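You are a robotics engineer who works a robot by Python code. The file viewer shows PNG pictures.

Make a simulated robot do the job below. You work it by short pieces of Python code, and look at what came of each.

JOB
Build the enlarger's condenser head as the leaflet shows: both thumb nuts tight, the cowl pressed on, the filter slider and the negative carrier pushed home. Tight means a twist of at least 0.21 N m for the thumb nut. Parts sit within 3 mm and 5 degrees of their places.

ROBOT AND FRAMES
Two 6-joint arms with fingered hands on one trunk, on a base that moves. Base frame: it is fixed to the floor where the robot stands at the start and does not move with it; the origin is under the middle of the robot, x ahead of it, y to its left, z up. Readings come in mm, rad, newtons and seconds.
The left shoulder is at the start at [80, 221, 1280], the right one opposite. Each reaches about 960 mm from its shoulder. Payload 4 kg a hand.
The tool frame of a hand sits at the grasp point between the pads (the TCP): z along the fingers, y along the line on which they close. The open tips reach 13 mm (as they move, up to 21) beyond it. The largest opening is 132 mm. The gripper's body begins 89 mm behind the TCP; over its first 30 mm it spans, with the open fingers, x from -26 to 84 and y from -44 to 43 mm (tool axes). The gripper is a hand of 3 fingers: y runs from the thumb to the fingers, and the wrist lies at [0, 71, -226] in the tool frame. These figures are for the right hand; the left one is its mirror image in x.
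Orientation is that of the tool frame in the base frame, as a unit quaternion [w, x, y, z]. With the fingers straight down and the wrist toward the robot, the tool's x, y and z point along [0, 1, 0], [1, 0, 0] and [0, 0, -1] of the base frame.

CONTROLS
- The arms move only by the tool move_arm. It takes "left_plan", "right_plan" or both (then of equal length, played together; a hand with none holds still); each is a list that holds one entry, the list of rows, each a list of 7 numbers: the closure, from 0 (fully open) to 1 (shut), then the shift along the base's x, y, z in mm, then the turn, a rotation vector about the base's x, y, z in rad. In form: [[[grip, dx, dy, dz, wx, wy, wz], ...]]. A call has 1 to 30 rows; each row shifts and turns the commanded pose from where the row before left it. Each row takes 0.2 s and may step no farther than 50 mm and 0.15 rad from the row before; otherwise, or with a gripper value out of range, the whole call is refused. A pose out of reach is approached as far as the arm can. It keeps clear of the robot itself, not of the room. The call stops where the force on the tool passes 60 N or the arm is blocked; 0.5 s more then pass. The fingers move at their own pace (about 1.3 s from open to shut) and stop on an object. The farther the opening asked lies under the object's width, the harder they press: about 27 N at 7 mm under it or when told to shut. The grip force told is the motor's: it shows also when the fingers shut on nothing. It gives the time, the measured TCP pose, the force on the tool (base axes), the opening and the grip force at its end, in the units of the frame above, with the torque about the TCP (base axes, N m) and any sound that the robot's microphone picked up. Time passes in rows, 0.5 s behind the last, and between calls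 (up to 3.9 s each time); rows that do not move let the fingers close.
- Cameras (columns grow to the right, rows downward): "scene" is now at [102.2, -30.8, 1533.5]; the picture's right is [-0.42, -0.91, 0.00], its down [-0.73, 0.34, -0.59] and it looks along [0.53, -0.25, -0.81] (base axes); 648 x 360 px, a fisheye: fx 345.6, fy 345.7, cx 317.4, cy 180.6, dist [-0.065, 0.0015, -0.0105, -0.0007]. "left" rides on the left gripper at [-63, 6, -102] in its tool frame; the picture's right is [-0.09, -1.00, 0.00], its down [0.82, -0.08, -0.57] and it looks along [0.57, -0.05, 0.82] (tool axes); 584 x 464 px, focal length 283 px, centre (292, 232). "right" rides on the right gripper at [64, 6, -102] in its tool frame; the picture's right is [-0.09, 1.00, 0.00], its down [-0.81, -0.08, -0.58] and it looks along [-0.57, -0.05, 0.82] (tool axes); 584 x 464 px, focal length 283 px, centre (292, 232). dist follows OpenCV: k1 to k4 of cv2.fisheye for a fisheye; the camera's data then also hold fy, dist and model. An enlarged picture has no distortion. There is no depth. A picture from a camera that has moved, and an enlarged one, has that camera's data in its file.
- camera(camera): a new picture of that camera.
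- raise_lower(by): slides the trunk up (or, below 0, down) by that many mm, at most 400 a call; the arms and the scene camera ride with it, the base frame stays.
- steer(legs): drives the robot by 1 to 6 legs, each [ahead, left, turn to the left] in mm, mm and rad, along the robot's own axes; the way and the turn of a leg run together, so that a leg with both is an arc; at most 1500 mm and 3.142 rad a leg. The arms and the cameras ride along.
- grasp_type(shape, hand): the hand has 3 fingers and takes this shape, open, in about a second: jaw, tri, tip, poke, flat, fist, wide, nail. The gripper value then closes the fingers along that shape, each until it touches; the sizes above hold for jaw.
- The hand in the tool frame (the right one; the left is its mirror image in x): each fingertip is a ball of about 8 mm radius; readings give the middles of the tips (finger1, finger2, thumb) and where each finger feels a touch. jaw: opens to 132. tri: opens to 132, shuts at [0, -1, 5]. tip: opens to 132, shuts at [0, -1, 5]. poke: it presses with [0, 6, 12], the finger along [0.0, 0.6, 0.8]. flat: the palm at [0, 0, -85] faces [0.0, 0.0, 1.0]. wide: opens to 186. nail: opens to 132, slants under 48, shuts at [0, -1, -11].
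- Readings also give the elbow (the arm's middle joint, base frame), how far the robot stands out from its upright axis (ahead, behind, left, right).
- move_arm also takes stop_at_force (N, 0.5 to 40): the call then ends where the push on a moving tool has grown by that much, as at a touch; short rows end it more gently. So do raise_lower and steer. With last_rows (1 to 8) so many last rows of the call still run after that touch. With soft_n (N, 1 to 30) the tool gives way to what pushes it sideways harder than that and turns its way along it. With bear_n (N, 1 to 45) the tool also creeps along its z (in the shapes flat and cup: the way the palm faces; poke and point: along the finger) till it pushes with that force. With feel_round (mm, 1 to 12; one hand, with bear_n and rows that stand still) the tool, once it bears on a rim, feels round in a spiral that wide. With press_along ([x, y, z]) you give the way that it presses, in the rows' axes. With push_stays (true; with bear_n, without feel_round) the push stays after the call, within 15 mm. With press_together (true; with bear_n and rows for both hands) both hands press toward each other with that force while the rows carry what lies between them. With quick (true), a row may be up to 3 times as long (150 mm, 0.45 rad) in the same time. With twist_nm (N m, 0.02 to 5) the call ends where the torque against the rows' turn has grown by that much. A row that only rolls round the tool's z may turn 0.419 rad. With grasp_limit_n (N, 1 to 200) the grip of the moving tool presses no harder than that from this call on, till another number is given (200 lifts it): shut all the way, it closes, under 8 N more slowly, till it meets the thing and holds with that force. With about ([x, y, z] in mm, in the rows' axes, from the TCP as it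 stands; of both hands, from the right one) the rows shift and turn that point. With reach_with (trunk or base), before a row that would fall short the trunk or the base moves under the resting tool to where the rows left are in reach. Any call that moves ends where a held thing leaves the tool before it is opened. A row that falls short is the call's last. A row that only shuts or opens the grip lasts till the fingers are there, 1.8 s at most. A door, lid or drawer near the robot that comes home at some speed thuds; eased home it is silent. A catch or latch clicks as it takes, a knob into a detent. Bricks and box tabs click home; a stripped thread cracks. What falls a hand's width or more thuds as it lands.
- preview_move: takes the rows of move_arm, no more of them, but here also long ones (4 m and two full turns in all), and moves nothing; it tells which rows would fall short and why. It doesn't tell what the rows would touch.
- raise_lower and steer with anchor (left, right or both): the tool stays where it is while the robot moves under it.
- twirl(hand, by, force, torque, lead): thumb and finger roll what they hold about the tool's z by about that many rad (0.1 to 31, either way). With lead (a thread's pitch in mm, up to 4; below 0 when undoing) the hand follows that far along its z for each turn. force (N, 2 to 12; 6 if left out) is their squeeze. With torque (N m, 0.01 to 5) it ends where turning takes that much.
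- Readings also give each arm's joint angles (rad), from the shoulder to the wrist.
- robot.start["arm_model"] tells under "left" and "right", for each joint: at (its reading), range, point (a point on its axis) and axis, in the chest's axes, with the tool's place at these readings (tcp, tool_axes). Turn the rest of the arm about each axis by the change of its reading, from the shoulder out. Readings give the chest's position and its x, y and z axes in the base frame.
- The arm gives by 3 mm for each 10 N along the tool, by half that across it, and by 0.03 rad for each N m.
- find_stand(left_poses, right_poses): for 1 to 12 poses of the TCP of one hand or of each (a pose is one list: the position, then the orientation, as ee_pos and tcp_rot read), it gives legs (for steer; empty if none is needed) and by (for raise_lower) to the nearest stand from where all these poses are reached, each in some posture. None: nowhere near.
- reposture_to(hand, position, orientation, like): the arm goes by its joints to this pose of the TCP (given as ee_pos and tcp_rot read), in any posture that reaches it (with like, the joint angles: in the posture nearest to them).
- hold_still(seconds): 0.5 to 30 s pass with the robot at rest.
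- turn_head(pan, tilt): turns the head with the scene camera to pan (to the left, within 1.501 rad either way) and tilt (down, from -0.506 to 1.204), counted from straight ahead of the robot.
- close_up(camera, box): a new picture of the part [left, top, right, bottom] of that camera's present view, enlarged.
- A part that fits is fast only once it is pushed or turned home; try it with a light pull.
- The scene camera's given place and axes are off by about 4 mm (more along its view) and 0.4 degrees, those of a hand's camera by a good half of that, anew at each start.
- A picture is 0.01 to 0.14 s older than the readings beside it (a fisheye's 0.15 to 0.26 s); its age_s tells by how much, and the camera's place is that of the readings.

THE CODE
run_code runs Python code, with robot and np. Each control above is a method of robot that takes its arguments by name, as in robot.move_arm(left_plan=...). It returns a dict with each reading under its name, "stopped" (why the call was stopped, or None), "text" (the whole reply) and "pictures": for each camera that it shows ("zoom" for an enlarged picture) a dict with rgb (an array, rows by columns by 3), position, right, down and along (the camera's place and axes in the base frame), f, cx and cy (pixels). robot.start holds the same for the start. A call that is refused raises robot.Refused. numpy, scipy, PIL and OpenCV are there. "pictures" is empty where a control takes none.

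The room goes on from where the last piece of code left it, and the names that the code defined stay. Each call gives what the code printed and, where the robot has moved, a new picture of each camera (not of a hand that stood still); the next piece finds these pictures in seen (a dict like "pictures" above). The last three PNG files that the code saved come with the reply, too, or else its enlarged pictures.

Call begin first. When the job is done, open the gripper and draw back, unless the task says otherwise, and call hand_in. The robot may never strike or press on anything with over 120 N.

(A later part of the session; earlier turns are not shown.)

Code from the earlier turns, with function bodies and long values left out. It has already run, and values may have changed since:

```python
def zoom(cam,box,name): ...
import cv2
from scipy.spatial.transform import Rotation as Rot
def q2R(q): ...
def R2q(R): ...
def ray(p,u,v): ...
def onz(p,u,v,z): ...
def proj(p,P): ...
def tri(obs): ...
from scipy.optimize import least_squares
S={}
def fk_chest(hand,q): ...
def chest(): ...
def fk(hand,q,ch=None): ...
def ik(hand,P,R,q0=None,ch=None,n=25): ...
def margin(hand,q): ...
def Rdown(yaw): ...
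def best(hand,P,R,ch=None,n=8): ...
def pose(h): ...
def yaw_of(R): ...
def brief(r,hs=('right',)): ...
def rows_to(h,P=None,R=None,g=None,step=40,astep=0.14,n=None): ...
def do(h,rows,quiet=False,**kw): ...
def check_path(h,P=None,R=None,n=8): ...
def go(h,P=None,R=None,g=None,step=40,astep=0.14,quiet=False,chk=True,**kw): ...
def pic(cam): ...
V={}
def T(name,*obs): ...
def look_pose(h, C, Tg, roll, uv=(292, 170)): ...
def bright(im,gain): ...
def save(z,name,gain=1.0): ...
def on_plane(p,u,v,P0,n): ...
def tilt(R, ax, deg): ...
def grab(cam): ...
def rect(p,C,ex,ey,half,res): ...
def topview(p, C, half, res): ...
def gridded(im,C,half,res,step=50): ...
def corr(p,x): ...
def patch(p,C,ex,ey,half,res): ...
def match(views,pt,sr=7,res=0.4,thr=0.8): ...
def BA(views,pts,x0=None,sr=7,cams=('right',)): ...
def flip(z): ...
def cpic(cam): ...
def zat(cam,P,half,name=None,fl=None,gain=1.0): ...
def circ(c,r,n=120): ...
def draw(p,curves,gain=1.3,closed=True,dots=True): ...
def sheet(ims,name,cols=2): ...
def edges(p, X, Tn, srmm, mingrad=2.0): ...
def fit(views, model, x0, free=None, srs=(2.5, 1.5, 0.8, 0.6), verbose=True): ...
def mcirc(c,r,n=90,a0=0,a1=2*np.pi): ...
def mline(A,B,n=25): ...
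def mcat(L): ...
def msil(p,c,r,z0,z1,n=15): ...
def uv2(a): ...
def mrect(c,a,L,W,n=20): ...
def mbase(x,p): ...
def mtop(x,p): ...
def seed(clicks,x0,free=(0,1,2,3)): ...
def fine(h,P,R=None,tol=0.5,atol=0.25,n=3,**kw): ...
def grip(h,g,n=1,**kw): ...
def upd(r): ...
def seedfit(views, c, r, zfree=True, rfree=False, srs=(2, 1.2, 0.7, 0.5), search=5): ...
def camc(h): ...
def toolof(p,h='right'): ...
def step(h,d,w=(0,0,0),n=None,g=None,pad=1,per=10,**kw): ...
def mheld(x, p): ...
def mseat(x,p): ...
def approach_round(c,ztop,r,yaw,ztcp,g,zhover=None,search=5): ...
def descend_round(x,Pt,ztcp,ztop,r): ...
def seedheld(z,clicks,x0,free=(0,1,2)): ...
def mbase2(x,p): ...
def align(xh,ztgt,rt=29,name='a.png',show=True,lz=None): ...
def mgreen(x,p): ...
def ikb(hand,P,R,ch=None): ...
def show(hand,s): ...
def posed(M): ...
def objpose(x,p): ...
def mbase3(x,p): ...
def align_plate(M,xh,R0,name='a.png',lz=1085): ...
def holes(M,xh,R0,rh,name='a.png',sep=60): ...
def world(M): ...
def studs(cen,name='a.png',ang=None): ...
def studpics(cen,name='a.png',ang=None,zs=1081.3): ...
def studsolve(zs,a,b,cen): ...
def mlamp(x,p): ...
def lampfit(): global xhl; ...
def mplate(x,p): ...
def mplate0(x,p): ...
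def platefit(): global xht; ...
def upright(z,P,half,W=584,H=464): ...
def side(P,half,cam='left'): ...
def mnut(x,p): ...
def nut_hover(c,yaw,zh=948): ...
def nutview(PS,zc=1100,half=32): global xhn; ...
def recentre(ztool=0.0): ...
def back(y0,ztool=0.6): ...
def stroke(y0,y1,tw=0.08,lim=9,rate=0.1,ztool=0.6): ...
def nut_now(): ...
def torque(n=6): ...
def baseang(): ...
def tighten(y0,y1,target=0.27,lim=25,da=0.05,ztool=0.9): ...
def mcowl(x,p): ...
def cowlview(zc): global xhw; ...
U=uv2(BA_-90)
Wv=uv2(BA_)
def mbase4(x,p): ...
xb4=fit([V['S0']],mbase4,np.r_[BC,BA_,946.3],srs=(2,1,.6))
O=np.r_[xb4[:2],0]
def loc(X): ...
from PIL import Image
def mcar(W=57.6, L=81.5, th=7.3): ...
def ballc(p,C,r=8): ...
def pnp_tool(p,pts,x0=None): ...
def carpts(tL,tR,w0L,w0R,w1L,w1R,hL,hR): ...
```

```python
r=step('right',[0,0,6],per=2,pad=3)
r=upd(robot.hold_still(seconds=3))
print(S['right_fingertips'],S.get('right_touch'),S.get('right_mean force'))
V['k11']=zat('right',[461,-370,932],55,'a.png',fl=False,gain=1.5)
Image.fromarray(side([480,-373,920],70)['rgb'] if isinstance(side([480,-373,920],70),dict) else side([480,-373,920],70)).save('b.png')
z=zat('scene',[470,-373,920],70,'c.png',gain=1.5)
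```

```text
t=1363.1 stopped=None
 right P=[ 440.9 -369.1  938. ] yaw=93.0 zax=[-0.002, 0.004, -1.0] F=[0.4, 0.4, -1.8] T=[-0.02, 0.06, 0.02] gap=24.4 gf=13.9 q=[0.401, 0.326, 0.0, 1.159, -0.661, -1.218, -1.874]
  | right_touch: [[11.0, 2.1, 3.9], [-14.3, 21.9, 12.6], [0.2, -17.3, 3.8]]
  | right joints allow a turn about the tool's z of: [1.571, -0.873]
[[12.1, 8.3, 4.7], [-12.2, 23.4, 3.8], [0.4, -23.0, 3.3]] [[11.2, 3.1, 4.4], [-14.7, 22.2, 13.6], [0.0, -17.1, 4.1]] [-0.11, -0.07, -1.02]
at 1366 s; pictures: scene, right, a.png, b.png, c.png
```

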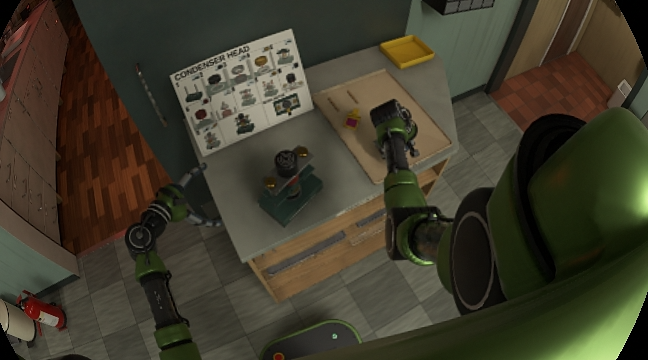

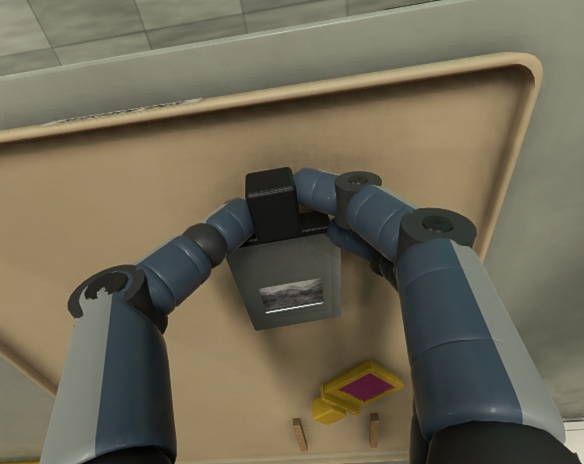

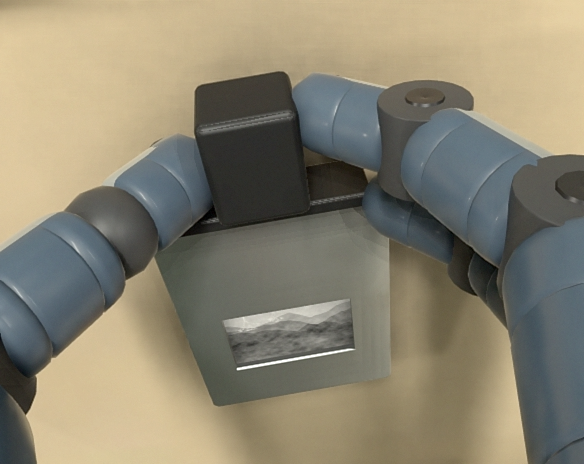

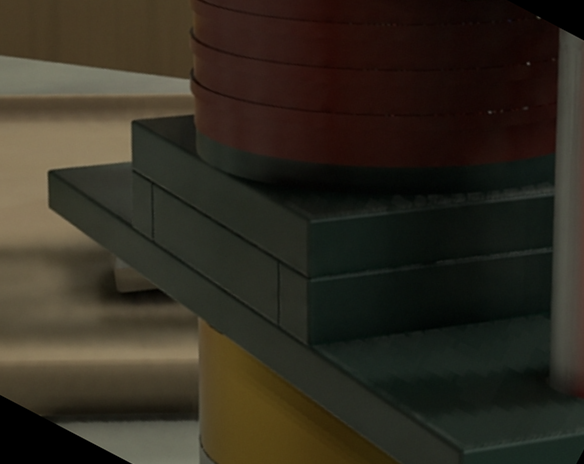

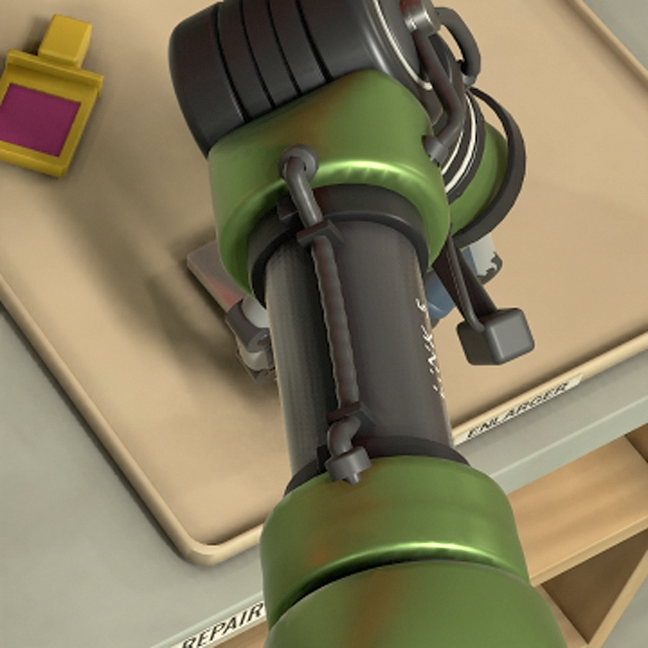

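```python
x11=pnp_tool(V['k11'],carpts((213,406),(389,377),(222,320),(350,298),(237,370),(355,349),(195,121),(296,106)))
r=upd(robot.hold_still(seconds=15))
print(S['right_fingertips'],S.get('right_touch'),S.get('right_mean force'))
V['k12']=zat('right',[461,-370,932],55,'a.png',fl=False,gain=1.5)
# compare by warping k12 into k11's camera (same mount)
def warp_to(p,q):
    Ra=np.stack([p['right'],p['down'],p['along']],1); Rb=np.stack([q['right'],q['down'],q['along']],1)
    Ta=toolof(p)[1];Tb=toolof(q)[1]
    Ka=np.array([[p['f'],0,p['cx']-.5],[0,p['f'],p['cy']-.5],[0,0,1]]);Kb=np.array([[q['f'],0,q['cx']-.5],[0,q['f'],q['cy']-.5],[0,0,1]])
    H=Kb@(Tb.T@Rb).T@(Ta.T@Ra)@np.linalg.inv(Ka)
    return cv2.warpPerspective(p['rgb'],H,(584,464))
a=warp_to(V['k11'],V['k12']); b=V['k12']['rgb']
Image.fromarray(np.clip(128+3*(a.astype(int)-b.astype(int)),0,255).astype(np.uint8)).save('b.png')
```

```text
[-11.79  -7.71  18.81  -5.77   4.44   1.74] res [0.9 1.3 0.9 0.7 1.1 1.6 0.3 1.1 0.4 0.8 0.8 0.5 0.4 1.3 0.9 0.5]
[[12.0, 8.9, 5.3], [-12.2, 23.4, 3.8], [0.4, -23.0, 3.3]] [[11.2, 2.7, 3.7], [-14.8, 22.0, 13.5], [0.4, -17.2, 4.1]] [0.01, -0.03, -0.97]
at 1381 s; pictures: scene, a.png, b.png
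```

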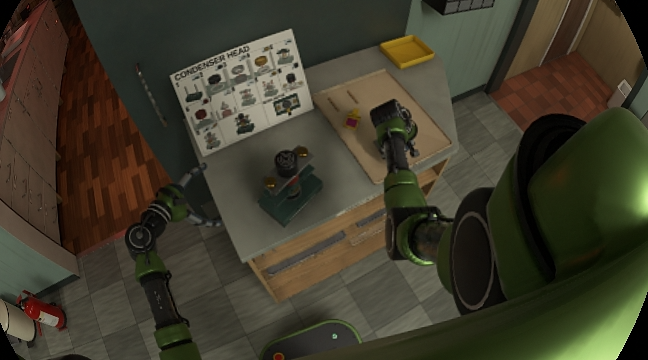

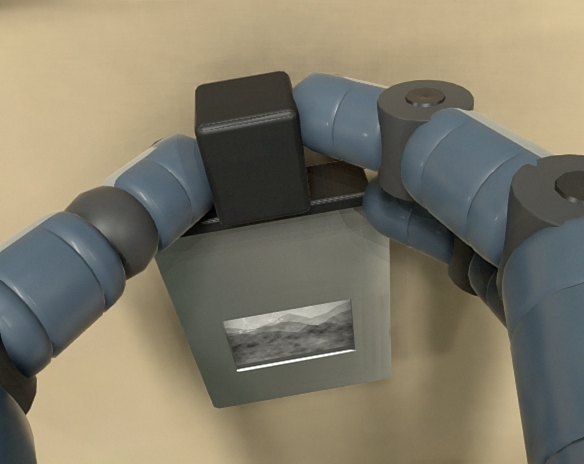

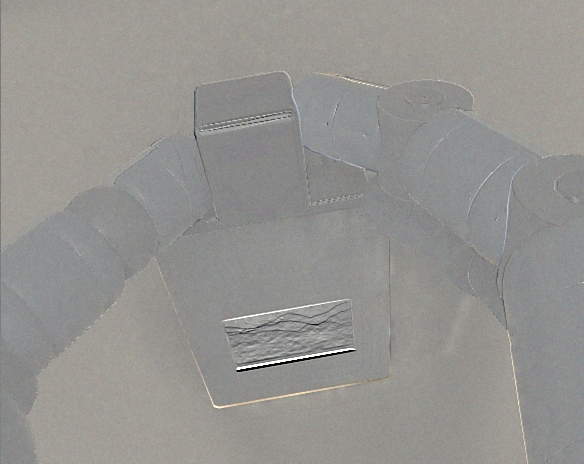

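```python
print(O,U,Wv,xb4)
Fc=np.array([O[0],O[1],0])-50*U; print('front',Fc)
pl=cpic('left'); print('left cam',pl['position'],pl['along'])
res_=[]
for back in (20,50,80):
  for dist in (230,280):
    for zc in (990,1030,1070):
      C=Fc-back*U+dist*Wv+np.array([0,0,zc]); Tg=Fc-10*U+np.array([0,0,965])
      for roll in range(0,360,15):
        for uv in ((292,170),(292,110)):
            P,R=look_pose('left',C,Tg,roll,uv)
            if P[2]<985: continue
            ok,m,q=check_path('left',P,R)
            if ok: res_.append((round(m,2),back,dist,zc,roll,uv,P.round(),R[:,2].round(2),np.round(q,2)))
res_.sort(key=lambda a:-a[0]); print(len(res_))
for a in res_[:40]: print(a)
```

```text
[450.95 -23.9    0.  ] [0.9  0.44 0.  ] [-0.44  0.9   0.  ] [450.95 -23.9  116.05 945.08]
front [406.13 -46.07   0.  ]
left cam [ 449.14  306.44 1103.12] [ 0.03 -0.98 -0.22]
183
(np.float64(0.81), 50, 230, 990, 195, (292, 170), array([326.,  38., 996.]), array([ 0.6 , -0.65, -0.47]), array([-0.88, -0.31,  0.  ,  1.6 , -1.68, -0.69, -0.34]))
(np.float64(0.8), 50, 230, 990, 180, (292, 110), array([ 328.,   44., 1019.]), array([ 0.56, -0.77, -0.31]), array([-0.77, -0.35,  0.  ,  1.64, -1.68, -0.53, -0.04]))
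(np.float64(0.78), 20, 230, 1030, 210, (292, 170), array([ 335.,   43., 1014.]), array([ 0.55, -0.61, -0.57]), array([-0.78, -0.32,  0.  ,  1.7 , -1.76, -0.47, -0.64]))
(np.float64(0.78), 80, 230, 990, 180, (292, 110), array([ 312.,   40., 1019.]), array([ 0.65, -0.69, -0.3 ]), array([-0.95, -0.34,  0.  ,  1.64, -1.58, -0.83, -0.06]))
(np.float64(0.75), 80, 230, 1030, 210, (292, 110), array([ 298.,   24., 1035.]), array([ 0.69, -0.59, -0.43]), array([-1.08, -0.33,  0.  ,  1.66, -1.78, -0.94, -0.45]))
(np.float64(0.71), 20, 230, 1070, 225, (292, 170), array([ 329.,   45., 1033.]), array([ 0.59, -0.51, -0.63]), array([-0.82, -0.35,  0.  ,  1.78, -1.75, -0.43, -0.97]))
(np.float64(0.71), 50, 230, 1070, 225, (292, 110), array([ 304.,   28., 1050.]), array([ 0.61, -0.59, -0.53]), array([-0.93, -0.38,  0.  ,  1.79, -1.9 , -0.57, -0.7 ]))
(np.float64(0.71), 80, 230, 1070, 240, (292, 170), array([ 298.,   31., 1031.]), array([ 0.77, -0.33, -0.55]), array([-1.15, -0.3 ,  0.  ,  1.66, -1.86, -0.94, -1.03]))
(np.float64(0.71), 80, 280, 990, 195, (292, 170), array([284.,  75., 998.]), array([ 0.65, -0.61, -0.45]), array([-1.  , -0.43,  0.  ,  1.68, -1.66, -0.88, -0.28]))
(np.float64(0.7), 20, 280, 990, 180, (292, 110), array([ 319.,   94., 1021.]), array([ 0.45, -0.84, -0.29]), array([-0.45, -0.43,  0.  ,  1.69,  0.49,  0.16, -2.3 ]))
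(np.float64(0.7), 80, 280, 1030, 210, (292, 170), array([ 280.,   72., 1020.]), array([ 0.68, -0.51, -0.53]), array([-1.08, -0.43,  0.  ,  1.76, -1.68, -0.96, -0.61]))
(np.float64(0.69), 80, 230, 1070, 225, (292, 110), array([ 290.,   21., 1052.]), array([ 0.68, -0.51, -0.52]), array([-1.1 , -0.35,  0.  ,  1.76, -1.77, -0.86, -0.81]))
(np.float64(0.66), 50, 230, 1030, 210, (292, 170), array([ 322.,   36., 1014.]), array([ 0.63, -0.53, -0.57]), array([-0.95, -0.31,  0.  ,  1.69, -1.65, -0.75, -0.71]))
(np.float64(0.66), 80, 280, 1030, 195, (292, 110), array([ 279.,   72., 1044.]), array([ 0.63, -0.66, -0.41]), array([-0.98, -0.48,  0.  ,  1.83, -1.65, -0.81, -0.32]))
(np.float64(0.65), 80, 280, 1070, 225, (292, 170), array([ 275.,   72., 1042.]), array([ 0.71, -0.41, -0.57]), array([-1.13, -0.44,  0.  ,  1.83, -1.72, -0.95, -0.9 ]))
(np.float64(0.63), 50, 280, 1070, 210, (292, 110), array([ 287.,   73., 1064.]), array([ 0.57, -0.65, -0.51]), array([-0.84, -0.51,  0.  ,  1.93, -1.75, -0.52, -0.59]))
(np.float64(0.62), 20, 280, 990, 195, (292, 110), array([ 310.,   89., 1020.]), array([ 0.5 , -0.82, -0.28]), array([-0.52, -0.43,  0.  ,  1.63,  0.38,  0.41, -2.38]))
(np.float64(0.62), 80, 280, 990, 165, (292, 110), array([ 294.,   88., 1020.]), array([ 0.58, -0.77, -0.28]), array([-0.75, -0.49,  0.  ,  1.77, -1.4 , -0.53, -0.05]))
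(np.float64(0.62), 80, 280, 1070, 210, (292, 110), array([ 271.,   66., 1065.]), array([ 0.63, -0.59, -0.5 ]), array([-1.04, -0.5 ,  0.  ,  1.92, -1.65, -0.83, -0.65]))
(np.float64(0.58), 50, 280, 1030, 195, (292, 110), array([ 296.,   79., 1044.]), array([ 0.56, -0.72, -0.41]), array([-0.77, -0.49,  0.  ,  1.83, -1.78, -0.51, -0.26]))
(np.float64(0.57), 20, 230, 990, 180, (292, 110), array([ 342.,   49., 1019.]), array([ 0.46, -0.83, -0.31]), array([-0.59, -0.33,  0.  ,  1.63, -1.92, -0.24,  0.13]))
(np.float64(0.53), 20, 280, 990, 210, (292, 110), array([ 301.,   84., 1016.]), array([ 0.54, -0.8 , -0.26]), array([-0.58, -0.42,  0.  ,  1.54,  0.27,  0.64, -2.48]))
(np.float64(0.52), 20, 230, 990, 195, (292, 170), array([340.,  44., 995.]), array([ 0.51, -0.72, -0.47]), array([-0.71, -0.31,  0.  ,  1.6 , -1.85, -0.41, -0.24]))
(np.float64(0.51), 50, 230, 1070, 225, (292, 170), array([ 316.,   38., 1034.]), array([ 0.65, -0.43, -0.63]), array([-0.99, -0.33,  0.  ,  1.77, -1.65, -0.72, -1.04]))
(np.float64(0.43), 20, 280, 990, 225, (292, 110), array([ 293.,   81., 1009.]), array([ 0.58, -0.78, -0.23]), array([-0.6 , -0.39,  0.  ,  1.42,  0.13,  0.86, -2.57]))
(np.float64(0.42), 20, 280, 990, 105, (292, 110), array([353., 115., 991.]), array([ 0.29, -0.95, -0.14]), array([-0.08, -0.19,  0.  ,  1.54, -2.39,  0.94,  1.44]))
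(np.float64(0.42), 80, 280, 1030, 45, (292, 170), array([294.,  92., 991.]), array([ 0.41, -0.91,  0.06]), array([-0.06, -0.2 ,  0.  ,  1.36, -1.99,  1.39,  2.01]))
(np.float64(0.4), 20, 280, 990, 120, (292, 110), array([ 350.,  112., 1001.]), array([ 0.3 , -0.93, -0.19]), array([-0.13, -0.26,  0.  ,  1.63, -2.46,  0.76,  1.34]))
(np.float64(0.39), 50, 280, 990, 105, (292, 110), array([334., 112., 991.]), array([ 0.39, -0.91, -0.14]), array([-0.14, -0.29,  0.  ,  1.62, -2.44,  0.82,  1.59]))
(np.float64(0.38), 50, 280, 1030, 45, (292, 170), array([312.,  97., 990.]), array([ 0.32, -0.95,  0.06]), array([-0.02, -0.09,  0.  ,  1.26, -2.04,  1.51,  1.96]))
(np.float64(0.38), 80, 230, 1030, 45, (292, 170), array([318.,  53., 986.]), array([ 0.46, -0.89,  0.02]), array([-0.21, -0.15,  0.  ,  1.33, -1.96,  1.23,  2.14]))
(np.float64(0.36), 80, 280, 1030, 60, (292, 170), array([297.,  93., 995.]), array([ 0.36, -0.93, -0.01]), array([-0.08, -0.22,  0.  ,  1.48, -2.15,  1.33,  1.95]))
(np.float64(0.35), 20, 280, 1070, 255, (292, 110), array([ 281.,   81., 1040.]), array([ 0.6 , -0.7 , -0.39]), array([-0.51, -0.48,  0.  ,  1.67, -0.42,  0.73, -2.65]))
(np.float64(0.34), 20, 280, 990, 135, (292, 110), array([ 344.,  109., 1009.]), array([ 0.33, -0.92, -0.23]), array([-0.2 , -0.32,  0.  ,  1.69, -2.53,  0.56,  1.23]))
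(np.float64(0.34), 20, 280, 1030, 45, (292, 170), array([329., 103., 990.]), array([ 0.22, -0.97,  0.06]), array([ 0.  ,  0.03,  0.  ,  1.13, -2.09,  1.61,  1.9 ]))
(np.float64(0.33), 20, 230, 990, 105, (292, 110), array([376.,  71., 988.]), array([ 0.29, -0.94, -0.16]), array([-0.22, -0.12,  0.  ,  1.48, -2.47,  0.86,  1.6 ]))
(np.float64(0.33), 20, 280, 990, 120, (292, 170), array([335.,  99., 989.]), array([ 0.13, -0.95, -0.27]), array([-0.15, -0.2 ,  0.  ,  1.61, -2.51,  0.92,  1.28]))
(np.float64(0.33), 20, 280, 990, 240, (292, 110), array([ 287.,   78., 1001.]), array([ 0.61, -0.77, -0.19]), array([-0.59, -0.34,  0.  ,  1.28, -0.03,  1.07, -2.67]))
(np.float64(0.33), 20, 280, 1070, 270, (292, 110), array([ 278.,   83., 1030.]), array([ 0.61, -0.71, -0.34]), array([-0.41, -0.45,  0.  ,  1.58, -0.67,  0.95, -2.67]))
(np.float64(0.33), 50, 230, 1030, 45, (292, 170), array([336.,  56., 985.]), array([ 0.35, -0.94,  0.02]), array([-0.16, -0.04,  0.  ,  1.22, -2.02,  1.38,  2.07]))
at 1381 s; pictures: none, as the robot has not moved
```

```python
C=Fc-60*U+280*Wv+np.array([0,0,985]); Tg=Fc-10*U+np.array([0,0,965])
PL5,RL5=look_pose('left',C,Tg,185,(292,140))
q0=np.array(S['left_joint angles']); s=ik('left',PL5,RL5,q0=np.array([-0.9,-0.45,0,1.7,-1.6,-0.7,-0.2])); q1=s[0]
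print(PL5,q1,margin('left',q1))
def handpts(P,R):
    pts=np.array([[0,84,13],[0,-84,13],[28,84,-40],[-28,84,-40],[28,-84,-40],[-28,-84,-40],[-84,0,-102],[0,71,-226],[40,0,-120]])
    return P+pts@R.T
for t in np.linspace(0,1,9):
    out=fk('left',q0+t*(q1-q0)); P,R=out[0],out[1]
    H=handpts(P,R); d=np.linalg.norm((H-O)[:,:2],axis=1)
    print(round(t,2),P.round(),'minz',H[:,2].min().round(),'min dist to axis',d.min().round(),'maxx',H[:,0].max().round())
```

```text
[ 296.22   81.67 1007.33] [-0.78 -0.45  0.    1.69 -1.79 -0.57 -0.02] 0.6982443155988209
0.0 [ 453.  191. 1072.] minz 1021.0 min dist to axis 209.0 maxx 528.0
0.12 [ 441.  154. 1064.] minz 1016.0 min dist to axis 179.0 maxx 519.0
0.25 [ 426.  123. 1056.] minz 1012.0 min dist to axis 153.0 maxx 505.0
0.38 [ 407.   99. 1048.] minz 1008.0 min dist to axis 131.0 maxx 488.0
0.5 [ 386.   81. 1039.] minz 1004.0 min dist to axis 117.0 maxx 468.0
0.62 [ 364.   71. 1030.] minz 999.0 min dist to axis 113.0 maxx 445.0
0.75 [ 341.   68. 1021.] minz 990.0 min dist to axis 120.0 maxx 421.0
0.88 [ 318.   71. 1014.] minz 978.0 min dist to axis 137.0 maxx 396.0
1.0 [ 296.   82. 1007.] minz 967.0 min dist to axis 163.0 maxx 372.0
at 1381 s; pictures: none, as the robot has not moved
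```

```python
Pa,Ra=pose('left'); Pa=Pa+np.array([-70,30,40])
ok,m,qa=check_path('left',Pa,Ra); print(ok,m,qa)
Pb=PL5+np.array([-40,50,60]); qb=ik('left',Pb,RL5,q0=q1)[0]; print(Pb,qb)
for t in np.linspace(0,1,7):
    P,R,_=fk('left',qa+t*(qb-qa)); H=handpts(P,R); d=np.linalg.norm((H-O)[:,:2],axis=1)
    print(round(t,2),P.round(),'minz',H[:,2].min().round(),'min dist to axis',d.min().round())
for t in np.linspace(0,1,5): print(ik('left',Pb+t*(PL5-Pb),RL5,q0=qb+t*(q1-qb))[0])
```

```text
True 0.5638923861378493 [ 0.17 -0.26  0.    2.   -1.97  0.92 -0.6 ]
[ 256.22  131.67 1067.33] [-0.71 -0.67  0.    1.99 -1.7  -0.5  -0.14]
0.0 [ 386.  223. 1108.] minz 1058.0 min dist to axis 226.0
0.17 [ 375.  176. 1108.] minz 1059.0 min dist to axis 189.0
0.33 [ 357.  140. 1105.] minz 1060.0 min dist to axis 165.0
0.5 [ 334.  118. 1099.] minz 1061.0 min dist to axis 157.0
0.67 [ 308.  110. 1090.] minz 1056.0 min dist to axis 165.0
0.83 [ 282.  114. 1079.] minz 1041.0 min dist to axis 190.0
1.0 [ 256.  132. 1067.] minz 1027.0 min dist to axis 226.0
[-0.71 -0.67  0.    1.99 -1.7  -0.5  -0.14]
[-0.74 -0.62  0.    1.92 -1.71 -0.52 -0.12]
[-0.75 -0.56  0.    1.85 -1.73 -0.54 -0.09]
[-0.77 -0.51  0.    1.77 -1.76 -0.55 -0.06]
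[-0.78 -0.45  0.    1.69 -1.79 -0.57 -0.02]
at 1381 s; pictures: none, as the robot has not moved
```

```python
r=go('left',Pa,Ra,quiet=True)
r=upd(robot.reposture_to(hand='left',position=Pb.tolist(),orientation=R2q(RL5),like=[float(a) for a in qb])); brief(r,('left','right'))
r=go('left',PL5,RL5,step=25)
step('left',[0,0,0],quiet=True)
V['l1']=side(Fc-10*U+np.array([0,0,945]),45); save(V['l1'],'a.png',1.6)
V['k13']=zat('right',[461,-370,932],55,'b.png',fl=False,gain=1.5)
```

```text
t=1385.5 stopped=None
 left P=[ 256.2  132.  1067.7] yaw=-146.0 zax=[0.572, -0.739, -0.357] F=[-0.4, 0.3, -0.1] T=[0.01, 0.0, 0.03] gap=132.1 gf=0.1 q=[-0.716, -0.675, 0.0, 1.99, -1.7, -0.496, -0.138]
 right P=[ 440.8 -368.9  938.2] yaw=93.0 zax=[-0.002, 0.004, -1.0] F=[-0.2, -0.7, -0.7] T=[0.02, 0.01, 0.02] gap=24.6 gf=14.1 q=[0.4, 0.33, 0.0, 1.154, -0.661, -1.218, -1.873]
  | right_touch: [[10.4, 3.0, 4.4], [-14.2, 21.8, 12.8], [0.3, -16.3, 3.3]]
t=1386.8 stopped=None
 left P=[ 297.    79.8 1007.2] yaw=-145.7 zax=[0.578, -0.732, -0.361] F=[0.4, -0.2, 0.2] T=[-0.02, 0.02, 0.01] gap=132.1 gf=0.1 q=[-0.798, -0.454, 0.0, 1.696, -1.775, -0.593, -0.028]
  | right_touch: [[11.5, 3.2, 4.4], [-14.3, 21.5, 13.3], [0.4, -17.0, 4.0]]
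  | left joints allow a turn about the tool's z of: [0.698, -5.061]
at 1387 s; pictures: scene, left, a.png, b.png
```

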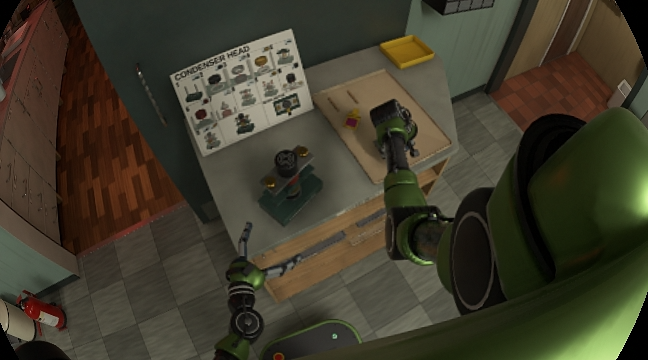

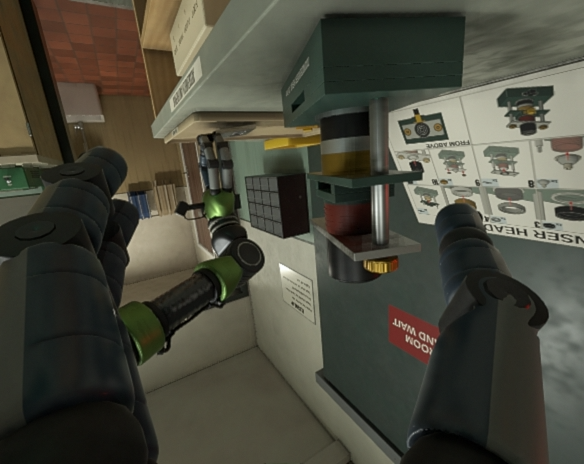

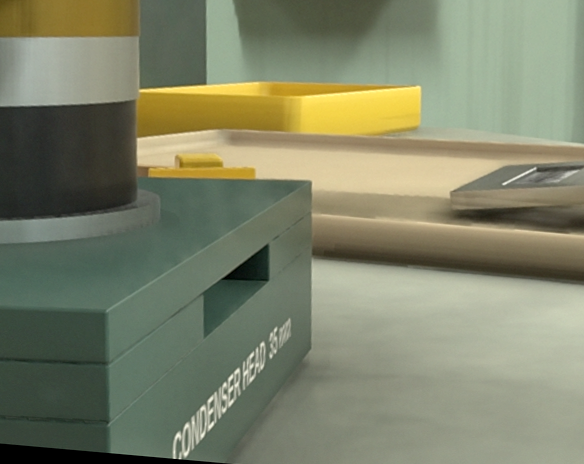

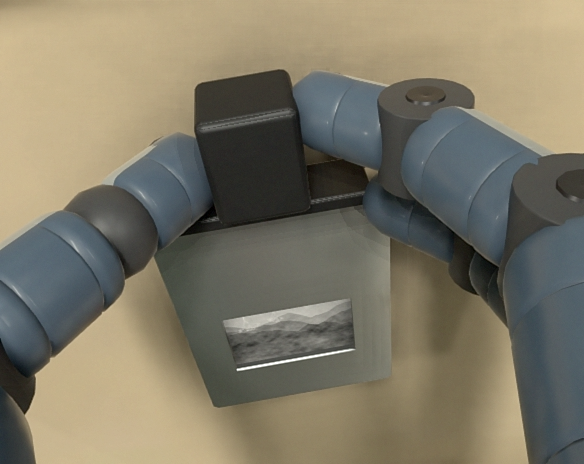

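```python
R0c=np.array([[-1,0,0],[0,1,0],[0,0,-1.]])
def Rz(d): return Rot.from_rotvec([0,0,np.radians(d)]).as_matrix()
def toolfor(Pc,Rc_,x):
    Q=R0c@Rot.from_rotvec(np.radians(x[3:])).as_matrix(); R=Rc_@Q.T; return np.array(Pc,float)-R@x[:3],R
xk=x11.copy()
UA=26.15
wps=[([453,-372,945],2.7),([370,-260,950],10),([325,-130,945],UA),(list((Fc-97*U)[:2])+[930.5],UA)]
for Pc,d in wps:
    P,R=toolfor(Pc,Rz(d),xk); print(P.round(1),check_path('right',P,R)[:2])
    r=go('right',P,R,step=14,astep=0.05,quiet=True,stop_at_force=None) if False else go('right',P,R,step=14,astep=0.05,quiet=True)
    if r.get('stopped'): break
r=step('right',[0,0,0],pad=2)
V['l2']=side(Fc-25*U+np.array([0,0,938]),50); save(V['l2'],'a.png',1.6)
V['k14']=zat('right',Fc-35*U+np.array([0,0,936]),55,'b.png',fl=False,gain=1.5)
```

```text
[ 439.7 -366.4  963.5] (True, np.float64(0.7380151614394201))
[ 356.1 -256.2  968.5] (True, np.float64(0.6348042804871887))
[ 310.6 -130.2  963.5] (True, np.float64(0.6277425485099475))
[304.8 -89.3 949. ] (True, np.float64(0.5949712166080987))
t=1395.5 stopped=None
 right P=[304.6 -90.8 947.5] yaw=114.8 zax=[0.032, 0.123, -0.992] F=[0.1, 0.4, -0.3] T=[-0.02, 0.04, 0.0] gap=24.6 gf=13.6 q=[-0.173, -0.237, 0.0, 1.854, -0.567, -1.403, -1.761]
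  | right_touch: [[10.3, 3.7, 3.5], [-15.7, 21.9, 13.5], [-0.9, -17.5, 4.3]]
  | right joints allow a turn about the tool's z of: [0.873, -0.873]
at 1396 s; pictures: scene, right, a.png, b.png
```

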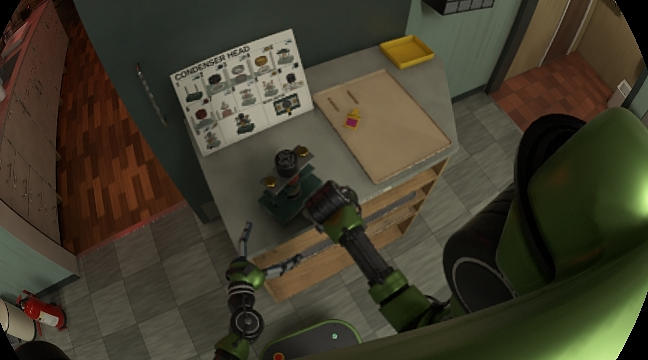

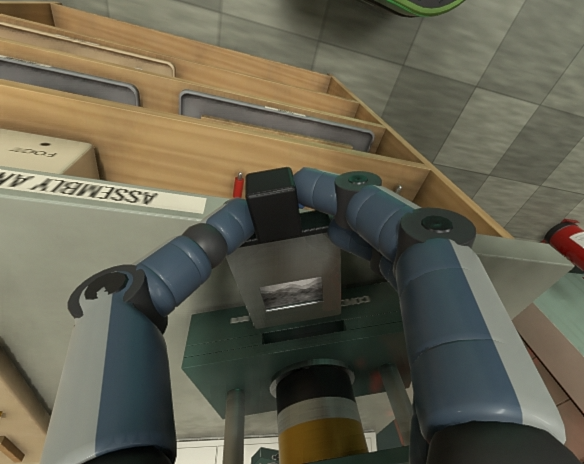

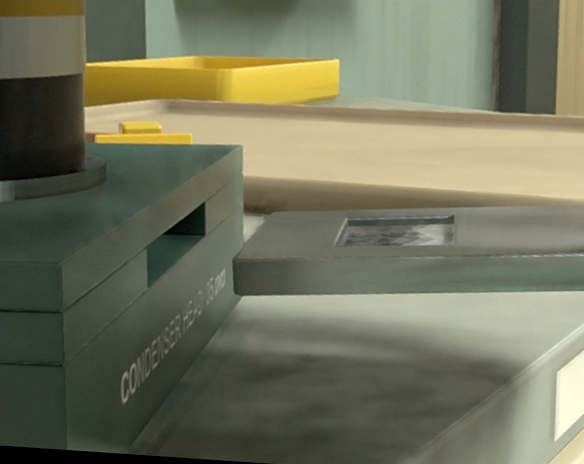

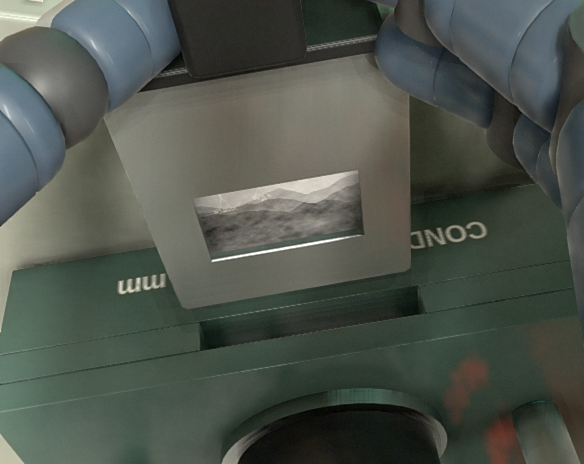

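```python
Rs=Rz(UA); Ps=Fc+np.array([0,0,929.5])
def mbox_lines(L): return mcat([mline(a,b,n) for a,b,n in L])
SW=29.75;SH=8.0
MS_R=mbox_lines([([0,-SW,0],[0,SW,0],20),([0,-SW,SH],[0,SW,SH],20),([0,-SW,0],[0,-SW,SH],6),([0,SW,0],[0,SW,SH],6),([0,-70,16.2],[0,60,16.2],20)])
MS_L=mbox_lines([([0,-SW,0],[0,SW,0],20),([0,-SW,SH],[0,SW,SH],20),([0,-SW,0],[0,-SW,SH],8),([0,SW,0],[0,SW,SH],8),([0,-85,16.2],[0,85,16.2],20)])
def relfit(obs,x0=None,verbose=True):
    # obs: list of (view, slotpts[(X,uv)], carpts[(X,uv)]); x: carrier rel slot(6) + per-view slot pose correction(6 each)
    n=len(obs)
    def tf(x,X): return np.asarray(X,float)@Rot.from_rotvec(np.radians(x[3:6])).as_matrix().T+x[:3]
    def res(x):
        out=[]
        for k,(p,sp,cp) in enumerate(obs):
            d=x[6+6*k:12+6*k]
            for pts,car in ((sp,0),(cp,1)):
                for X,uv in pts:
                    X=np.atleast_2d(np.array(X,float)); Y=tf(x[:6],X) if car else X
                    q=proj(p,Ps+tf(d,Y)@Rs.T)
                    if len(X)==1: out+=list(q[0]-uv)
                    else:
                        t=q[1]-q[0]; t/=np.linalg.norm(t); out.append(np.cross(t,np.array(uv)-q[0]))
            out+=list(d[:3]/2.0)+list(d[3:]/0.4)
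        return np.array(out)
    x=np.zeros(6+6*n); x[:6]=[-97,0,0,0,0,0] if x0 is None else x0
    s=least_squares(res,x,loss='soft_l1'); J=s.jac; sd=np.sqrt(np.diag(np.linalg.inv(J.T@J)))
    if verbose: print('rel',s.x[:6].round(2),'sd',sd[:6].round(2)); print(' corr',s.x[6:].round(1)); print(' res',s.fun.round(1))
    return s.x
TH=7.1; HW=28.9; CL=81.0
obs=[(V['l2'],[([0,SW,SH],(147,247)),([0,SW,0],(147,287)),([0,-SW,SH],(205,203)),([0,-SW,0],(205,235)),([0,85,16.2],(61,262)),([0,-85,16.2],(242,146))],
      [([CL,HW,0],(235,296)),([CL,HW,TH],(234,260)),([CL,-HW,TH],(271,211.5)),([[0,HW,0],[CL,HW,0]],(580,291)),([[0,-HW,TH],[CL,-HW,TH]],(580,206)),([38,-18,TH],(455,215)),([62,-18,TH],(348,217.5)),([62,18,TH],(335,246)),([38,18,TH],(455,244))]),
     (V['k14'],[([0,-SW,0],(200,323)),([0,SW,0],(418,286)),([0,-SW,SH],(202,351)),([0,SW,SH],(416,315)),([[0,-85,16.2],[0,85,16.2]],(5,410)),([[0,-85,16.2],[0,85,16.2]],(560,322))],
      [([CL,-HW,TH-.3],(182,310)),([CL,HW,TH-.3],(411.5,271)),([38,-18,TH],(194,198)),([38,18,TH],(359,170)),([62,-18,TH],(212,262)),([62,18,TH],(364,236)),([[0,-HW,TH-.3],[CL,-HW,TH-.3]],(106,120)),([[0,HW,TH-.3],[CL,HW,TH-.3]],(409,100))])]
xr=relfit(obs)
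def tipc(x): 
    Rr=Rot.from_rotvec(np.radians(x[3:6])).as_matrix(); return (np.array([[CL,HW,0],[CL,-HW,0],[0,0,0]])@Rr.T+x[:3]).round(2)
print(tipc(xr))
```

```text
rel [-97.53  -3.     1.74  -0.45   2.11   0.54] sd [0.23 0.5  0.52 0.23 0.33 0.25]
 corr [-0.5  1.5  2.2 -0.1  0.  -0.   1.4  0.6  1.5  0.1 -0.1 -0.4]
 res [-0.5  1.2  0.3  1.4 -0.3 -0.1  0.   1.   0.3 -1.   0.1 -1.7  0.1 -1.4 -0.5 -0.8  1.2 -0.2 -0.3 -0.6 -0.7  0.5  0.4 -0.1  0.   1.1 -0.2  1.3 -0.2  0.8  1.1
 -0.2  0.1 -0.  -0.2 -0.6 -0.5  1.5 -1.5 -0.9  9.  -0.9 -1.8 -0.7  1.2 -0.2 -0.8 -0.4 -2.   1.   0.2  0.3  0.5 -0.5  0.5 -0.7  0.3 -0.3  0.7  0.3  0.7  0.3
 -0.2 -0.9]
[[-16.86  26.64  -1.46]
 [-16.31 -31.15  -1.02]
 [-97.53  -3.     1.74]]
at 1396 s; pictures: none, as the robot has not moved
```

```python
def mvrel(xn,xt,ref,per=3,**kw):
    # move so that the held part goes from rel pose xn to (ref point at xt[:3], rotation xt[3:])
    Rn=Rot.from_rotvec(np.radians(xn[3:6])).as_matrix(); Rt_=Rot.from_rotvec(np.radians(xt[3:6])).as_matrix()
    pn=Rn@np.array(ref,float)+xn[:3]; d=Rs@(np.array(xt[:3],float)-pn); w=Rs@Rot.from_matrix(Rt_@Rn.T).as_rotvec()
    Pw=Ps+Rs@pn; P,R=pose('right'); dP=(Rot.from_rotvec(w).as_matrix()-np.eye(3))@(P-Pw)+d
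    print('dP',dP.round(2),'w',np.degrees(w).round(2))
    return step('right',dP,w,per=per,pad=2,**kw)
r=mvrel(xr,[-5,0,0.45,0,0.3,0],[CL,0,0])
V['l3']=side(Fc-20*U+np.array([0,0,938]),36); save(V['l3'],'a.png',1.8)
V['k15']=zat('right',Fc-20*U+np.array([0,0,936]),42,'b.png',fl=False,gain=1.7)
```

```text
dP [ 8.64  7.59 -1.24] w [ 1.2  -1.42 -0.54]
t=1396.9 stopped=None
 right P=[314.5 -82.5 947.8] yaw=114.7 zax=[0.059, 0.143, -0.988] F=[-0.5, -1.0, -0.5] T=[0.0, 0.03, -0.02] gap=24.6 gf=14.3 q=[-0.183, -0.229, 0.0, 1.841, -0.559, -1.384, -1.731]
  | right_touch: [[11.2, 3.4, 3.9], [-16.3, 22.1, 12.6], [-0.1, -17.3, 4.3]]
  | right joints allow a turn about the tool's z of: [1.047, -1.047]
at 1397 s; pictures: scene, right, a.png, b.png
```

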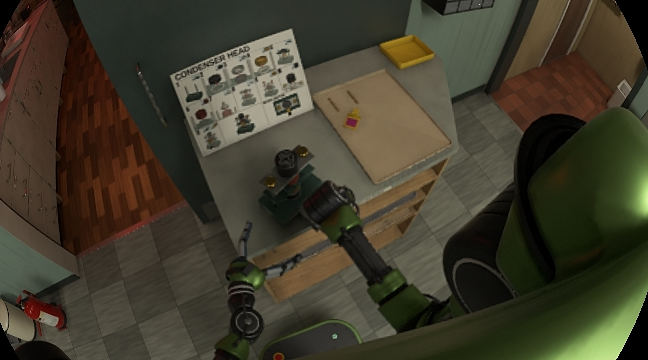

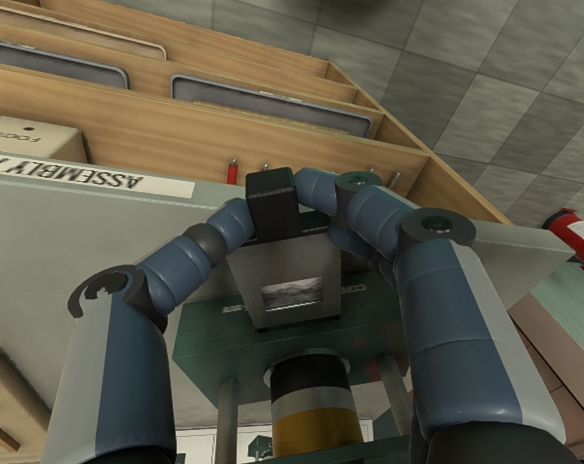

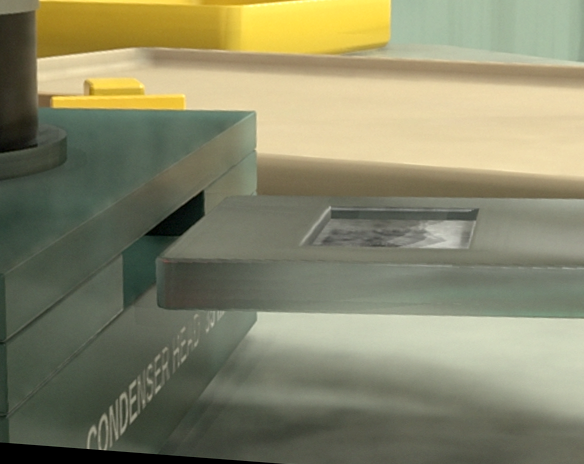

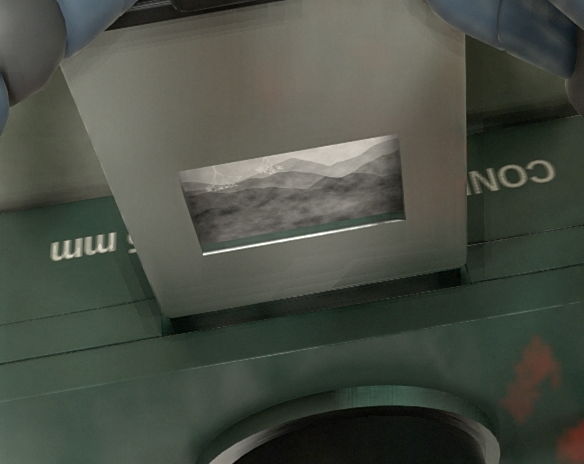

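```python
obs=[(V['l3'],[([0,SW,SH],(122,253)),([0,SW,0],(123,309)),([0,-SW,SH],(204,190)),([0,85,16.2],(3,277)),([0,-85,16.2],(255,111))],
      [([CL,HW,0],(156,309.5)),([CL,HW,TH],(155.5,260)),([CL,-HW,TH],(224,196)),([[0,HW,0],[CL,HW,0]],(580,318)),([[0,-HW,TH],[CL,-HW,TH]],(580,198)),([38,-18,TH],(479,208)),([62,-18,TH],(329,206)),([62,18,TH],(302,246)),([38,18,TH],(472,248))]),
     (V['k15'],[([0,-SW,SH],(164,336)),([0,SW,SH],(462,286)),([[0,-85,0],[0,85,0]],(20,321)),([[0,-85,SH],[0,85,SH]],(20,361)),([[0,-85,16.2],[0,85,16.2]],(20,403))],
      [([CL,-HW,TH-.3],(166,319)),([CL,HW,TH-.3],(467,266)),([38,-18,TH],(178,171)),([38,18,TH],(398,134)),([62,-18,TH],(203,255)),([62,18,TH],(406,219)),([[0,-HW,TH-.3],[CL,-HW,TH-.3]],(62,70)),([[0,HW,TH-.3],[CL,HW,TH-.3]],(465,50))])]
xr=relfit(obs,[-86,0,0,0,0,0]); print(tipc(xr))
```

```text
rel [-85.68   0.87   1.22  -0.     0.56   0.71] sd [0.17 0.44 0.46 0.21 0.31 0.18]
 corr [-0.9  3.2  2.7 -0.3  0.1  0.   0.5  0.2  0.6 -0.1 -0.  -0.3]
 res [-0.1  1.  -0.   1.2 -1.1 -0.1  0.1 -4.   0.1 -3.6  0.8  0.3 -0.  -0.5  0.8 -0.5 -1.5  0.2 -0.1 -0.   0.6  0.7 -0.2  0.9 -1.1  0.7 -0.4  1.6  1.3 -0.7  0.3
  0.1 -7.7  0.8  1.2 -1.3 -1.3  1.1  2.1 -0.1  0.1  0.5 -0.1 -1.3  1.6  0.4 -0.3  1.4  0.1 -0.1  0.6  0.7 -1.2  0.3  0.1  0.3 -0.3 -0.  -0.8]
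[[ -5.05  30.77   0.43]
 [ -4.34 -27.03   0.43]
 [-85.68   0.87   1.22]]
at 1397 s; pictures: none, as the robot has not moved
```

```python
ims=[]
for k,y in (('a',-SW),('b',SW)):
    z=zat('right',Ps+Rs@np.array([0,y,6]),16,fl=False); V['k16'+k]=z; ims.append(bright(z['rgb'],2.6))
sheet(ims,'a.png',2)
```

```text
at 1397 s; pictures: a.png
```

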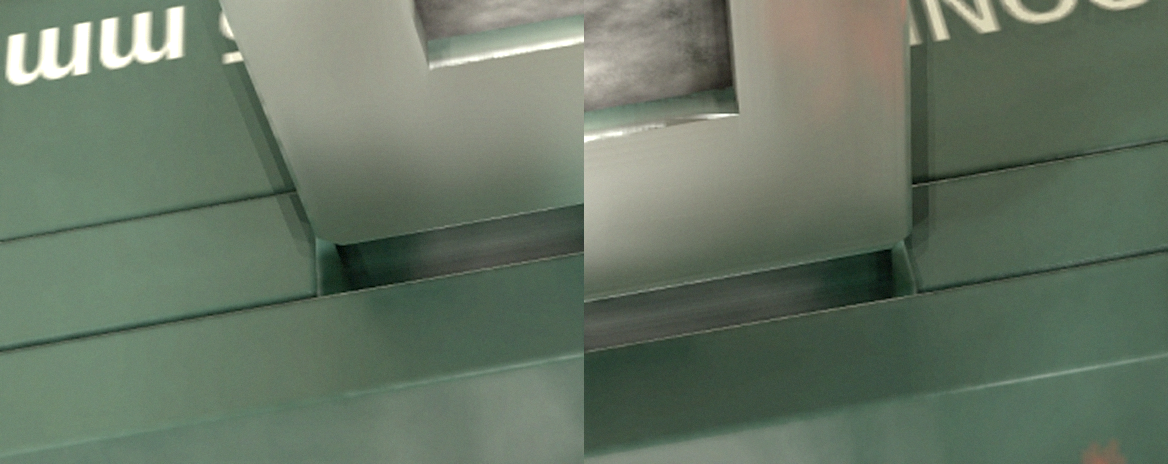

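```python
def mapuv(src,dst,uv):
    o,d=ray(V[src],*uv); return tuple(proj(V[dst],o+200*d)[0])
m=lambda k,uv: mapuv(k,'k15',uv)
print(m('k16a',(317,297)),m('k16b',(333,294)),m('k16a',(321,248)),m('k16b',(327,245)))
obs[1]=(V['k15'],[([0,-SW,SH],m('k16a',(317,297))),([0,SW,SH],m('k16b',(333,294))),([[0,-85,0],[0,85,0]],m('k16a',(100,224))),([[0,-85,0],[0,85,0]],m('k16b',(500,156))),([[0,-85,SH],[0,85,SH]],(20,361))],
      [([CL,-HW,TH-.3],m('k16a',(321,248))),([CL,HW,TH-.3],m('k16b',(327,245))),([38,-18,TH],(178,171)),([38,18,TH],(398,134)),([62,-18,TH],(203,255)),([62,18,TH],(406,219)),([[0,-HW,TH-.3],[CL,-HW,TH-.3]],(62,70)),([[0,HW,TH-.3],[CL,HW,TH-.3]],(465,50))])
xr=relfit(obs,[-86,0,0,0,0,0]); print(tipc(xr))
```

```text
(np.float64(162.95478314119632), np.float64(336.74015768692965)) (np.float64(469.492555188511), np.float64(284.2612828851706)) (np.float64(164.390198299811), np.float64(319.1706258629152)) (np.float64(467.34877013786314), np.float64(266.73870471436055))
rel [-85.38  -0.27   1.09   0.05   0.58   0.62] sd [0.16 0.33 0.44 0.21 0.3  0.18]
 corr [-1.2  4.6  2.9 -0.3  0.1  0.1 -0.2  1.4  1.  -0.2 -0.  -0.3]
 res [ 0.1  1.6  0.1  2.2 -1.  -0.1  0.1 -2.7  0.  -4.   0.6  0.1 -0.2 -0.6  0.8 -0.5 -1.5  0.3 -0.  -0.   0.7  0.7 -0.3  0.7 -1.2  0.7 -0.6  2.3  1.4 -0.8  0.3
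  0.3 -1.3 -0.7  0.4 -0.8 -0.8 -1.   0.8  0.5  0.1  0.  -0.5 -1.9  1.2  0.6 -0.6  0.6  0.1 -0.1  0.7  0.4 -0.6 -0.1  0.7  0.5 -0.5 -0.1 -0.9]
[[ -4.7   29.5    0.3 ]
 [ -4.08 -28.3    0.25]
 [-85.38  -0.27   1.09]]
at 1397 s; pictures: none, as the robot has not moved
```

```python
r=mvrel(xr,[-3,0.1,0.5,0,0.45,0.1],[CL,0,0])
r=upd(robot.hold_still(seconds=1)); F0=np.array(S['right_mean force']); print(F0)
Uv=uv2(UA)
r=step('right',12*Uv,per=1.0,stop_at_force=2.0)
r=upd(robot.hold_still(seconds=1)); print((np.array(S['right_mean force'])-F0)@Rs)
V['l4']=side(Fc-20*U+np.array([0,0,938]),36); save(V['l4'],'a.png',1.8)
V['k17']=zat('right',Fc-20*U+np.array([0,0,936]),42,'b.png',fl=False,gain=1.7)
```

```text
dP [1.12 0.95 0.01] w [ 0.01 -0.14 -0.52]
t=1397.6 stopped=None
 right P=[314.2 -82.  948. ] yaw=114.3 zax=[0.058, 0.141, -0.988] F=[-0.4, 0.1, -0.7] T=[-0.01, 0.05, -0.03] gap=24.6 gf=14.1 q=[-0.187, -0.223, 0.0, 1.838, -0.56, -1.395, -1.723]
  | right_touch: [[11.2, 2.0, 4.5], [-16.3, 21.7, 12.3], [-0.6, -16.8, 4.4]]
  | right joints allow a turn about the tool's z of: [1.047, -1.047]
[-0.16 -0.02 -1.01]
t=1401.4 stopped=None
 right P=[326.5 -77.8 948.3] yaw=114.3 zax=[0.058, 0.141, -0.988] F=[0.4, -1.1, -0.6] T=[-0.03, 0.02, 0.0] gap=24.6 gf=13.7 q=[-0.194, -0.194, 0.0, 1.812, -0.562, -1.401, -1.719]
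  | right_touch: [[11.6, 3.6, 4.3], [-15.8, 22.1, 13.3], [0.3, -17.7, 4.5]]
  | right joints allow a turn about the tool's z of: [1.047, -1.047]
[-0.03  0.07  0.16]
at 1402 s; pictures: scene, right, a.png, b.png
```

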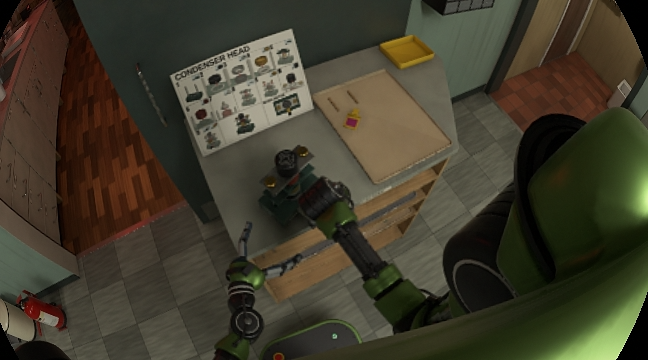

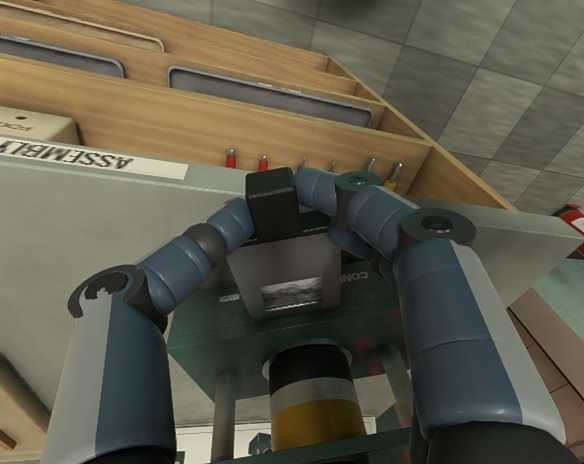

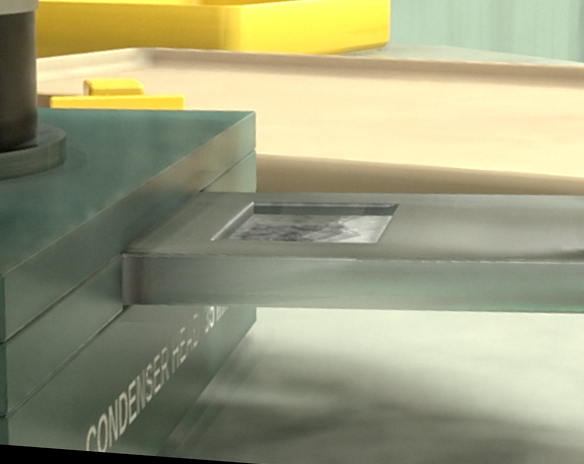

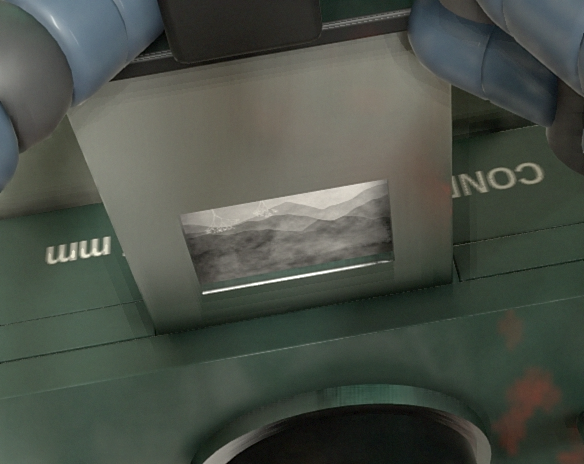

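```python
for k in range(3):
    r=step('right',19*Uv+np.array([0,0,-0.2]),per=1.5,stop_at_force=3.0,quiet=True)
    st=r.get('stopped')
    r=upd(robot.hold_still(seconds=0.8)); print(S['right_ee_pos'],((np.array(S['right_mean force'])-F0)@Rs).round(2))
    if st: break
V['l5']=side(Fc-20*U+np.array([0,0,948]),50); save(V['l5'],'a.png',1.6)
V['k18']=zat('right',Fc-20*U+np.array([0,0,936]),50,'b.png',fl=False,gain=1.7)
```

```text
[341.3, -69.5, 947.1] [-0.19  0.27  0.15]
[358.8, -61.7, 948.1] [-0.06 -0.25 -0.17]
[376.3, -52.8, 947.4] [-0.85  1.82  0.05]
at 1414 s; pictures: scene, right, a.png, b.png
```

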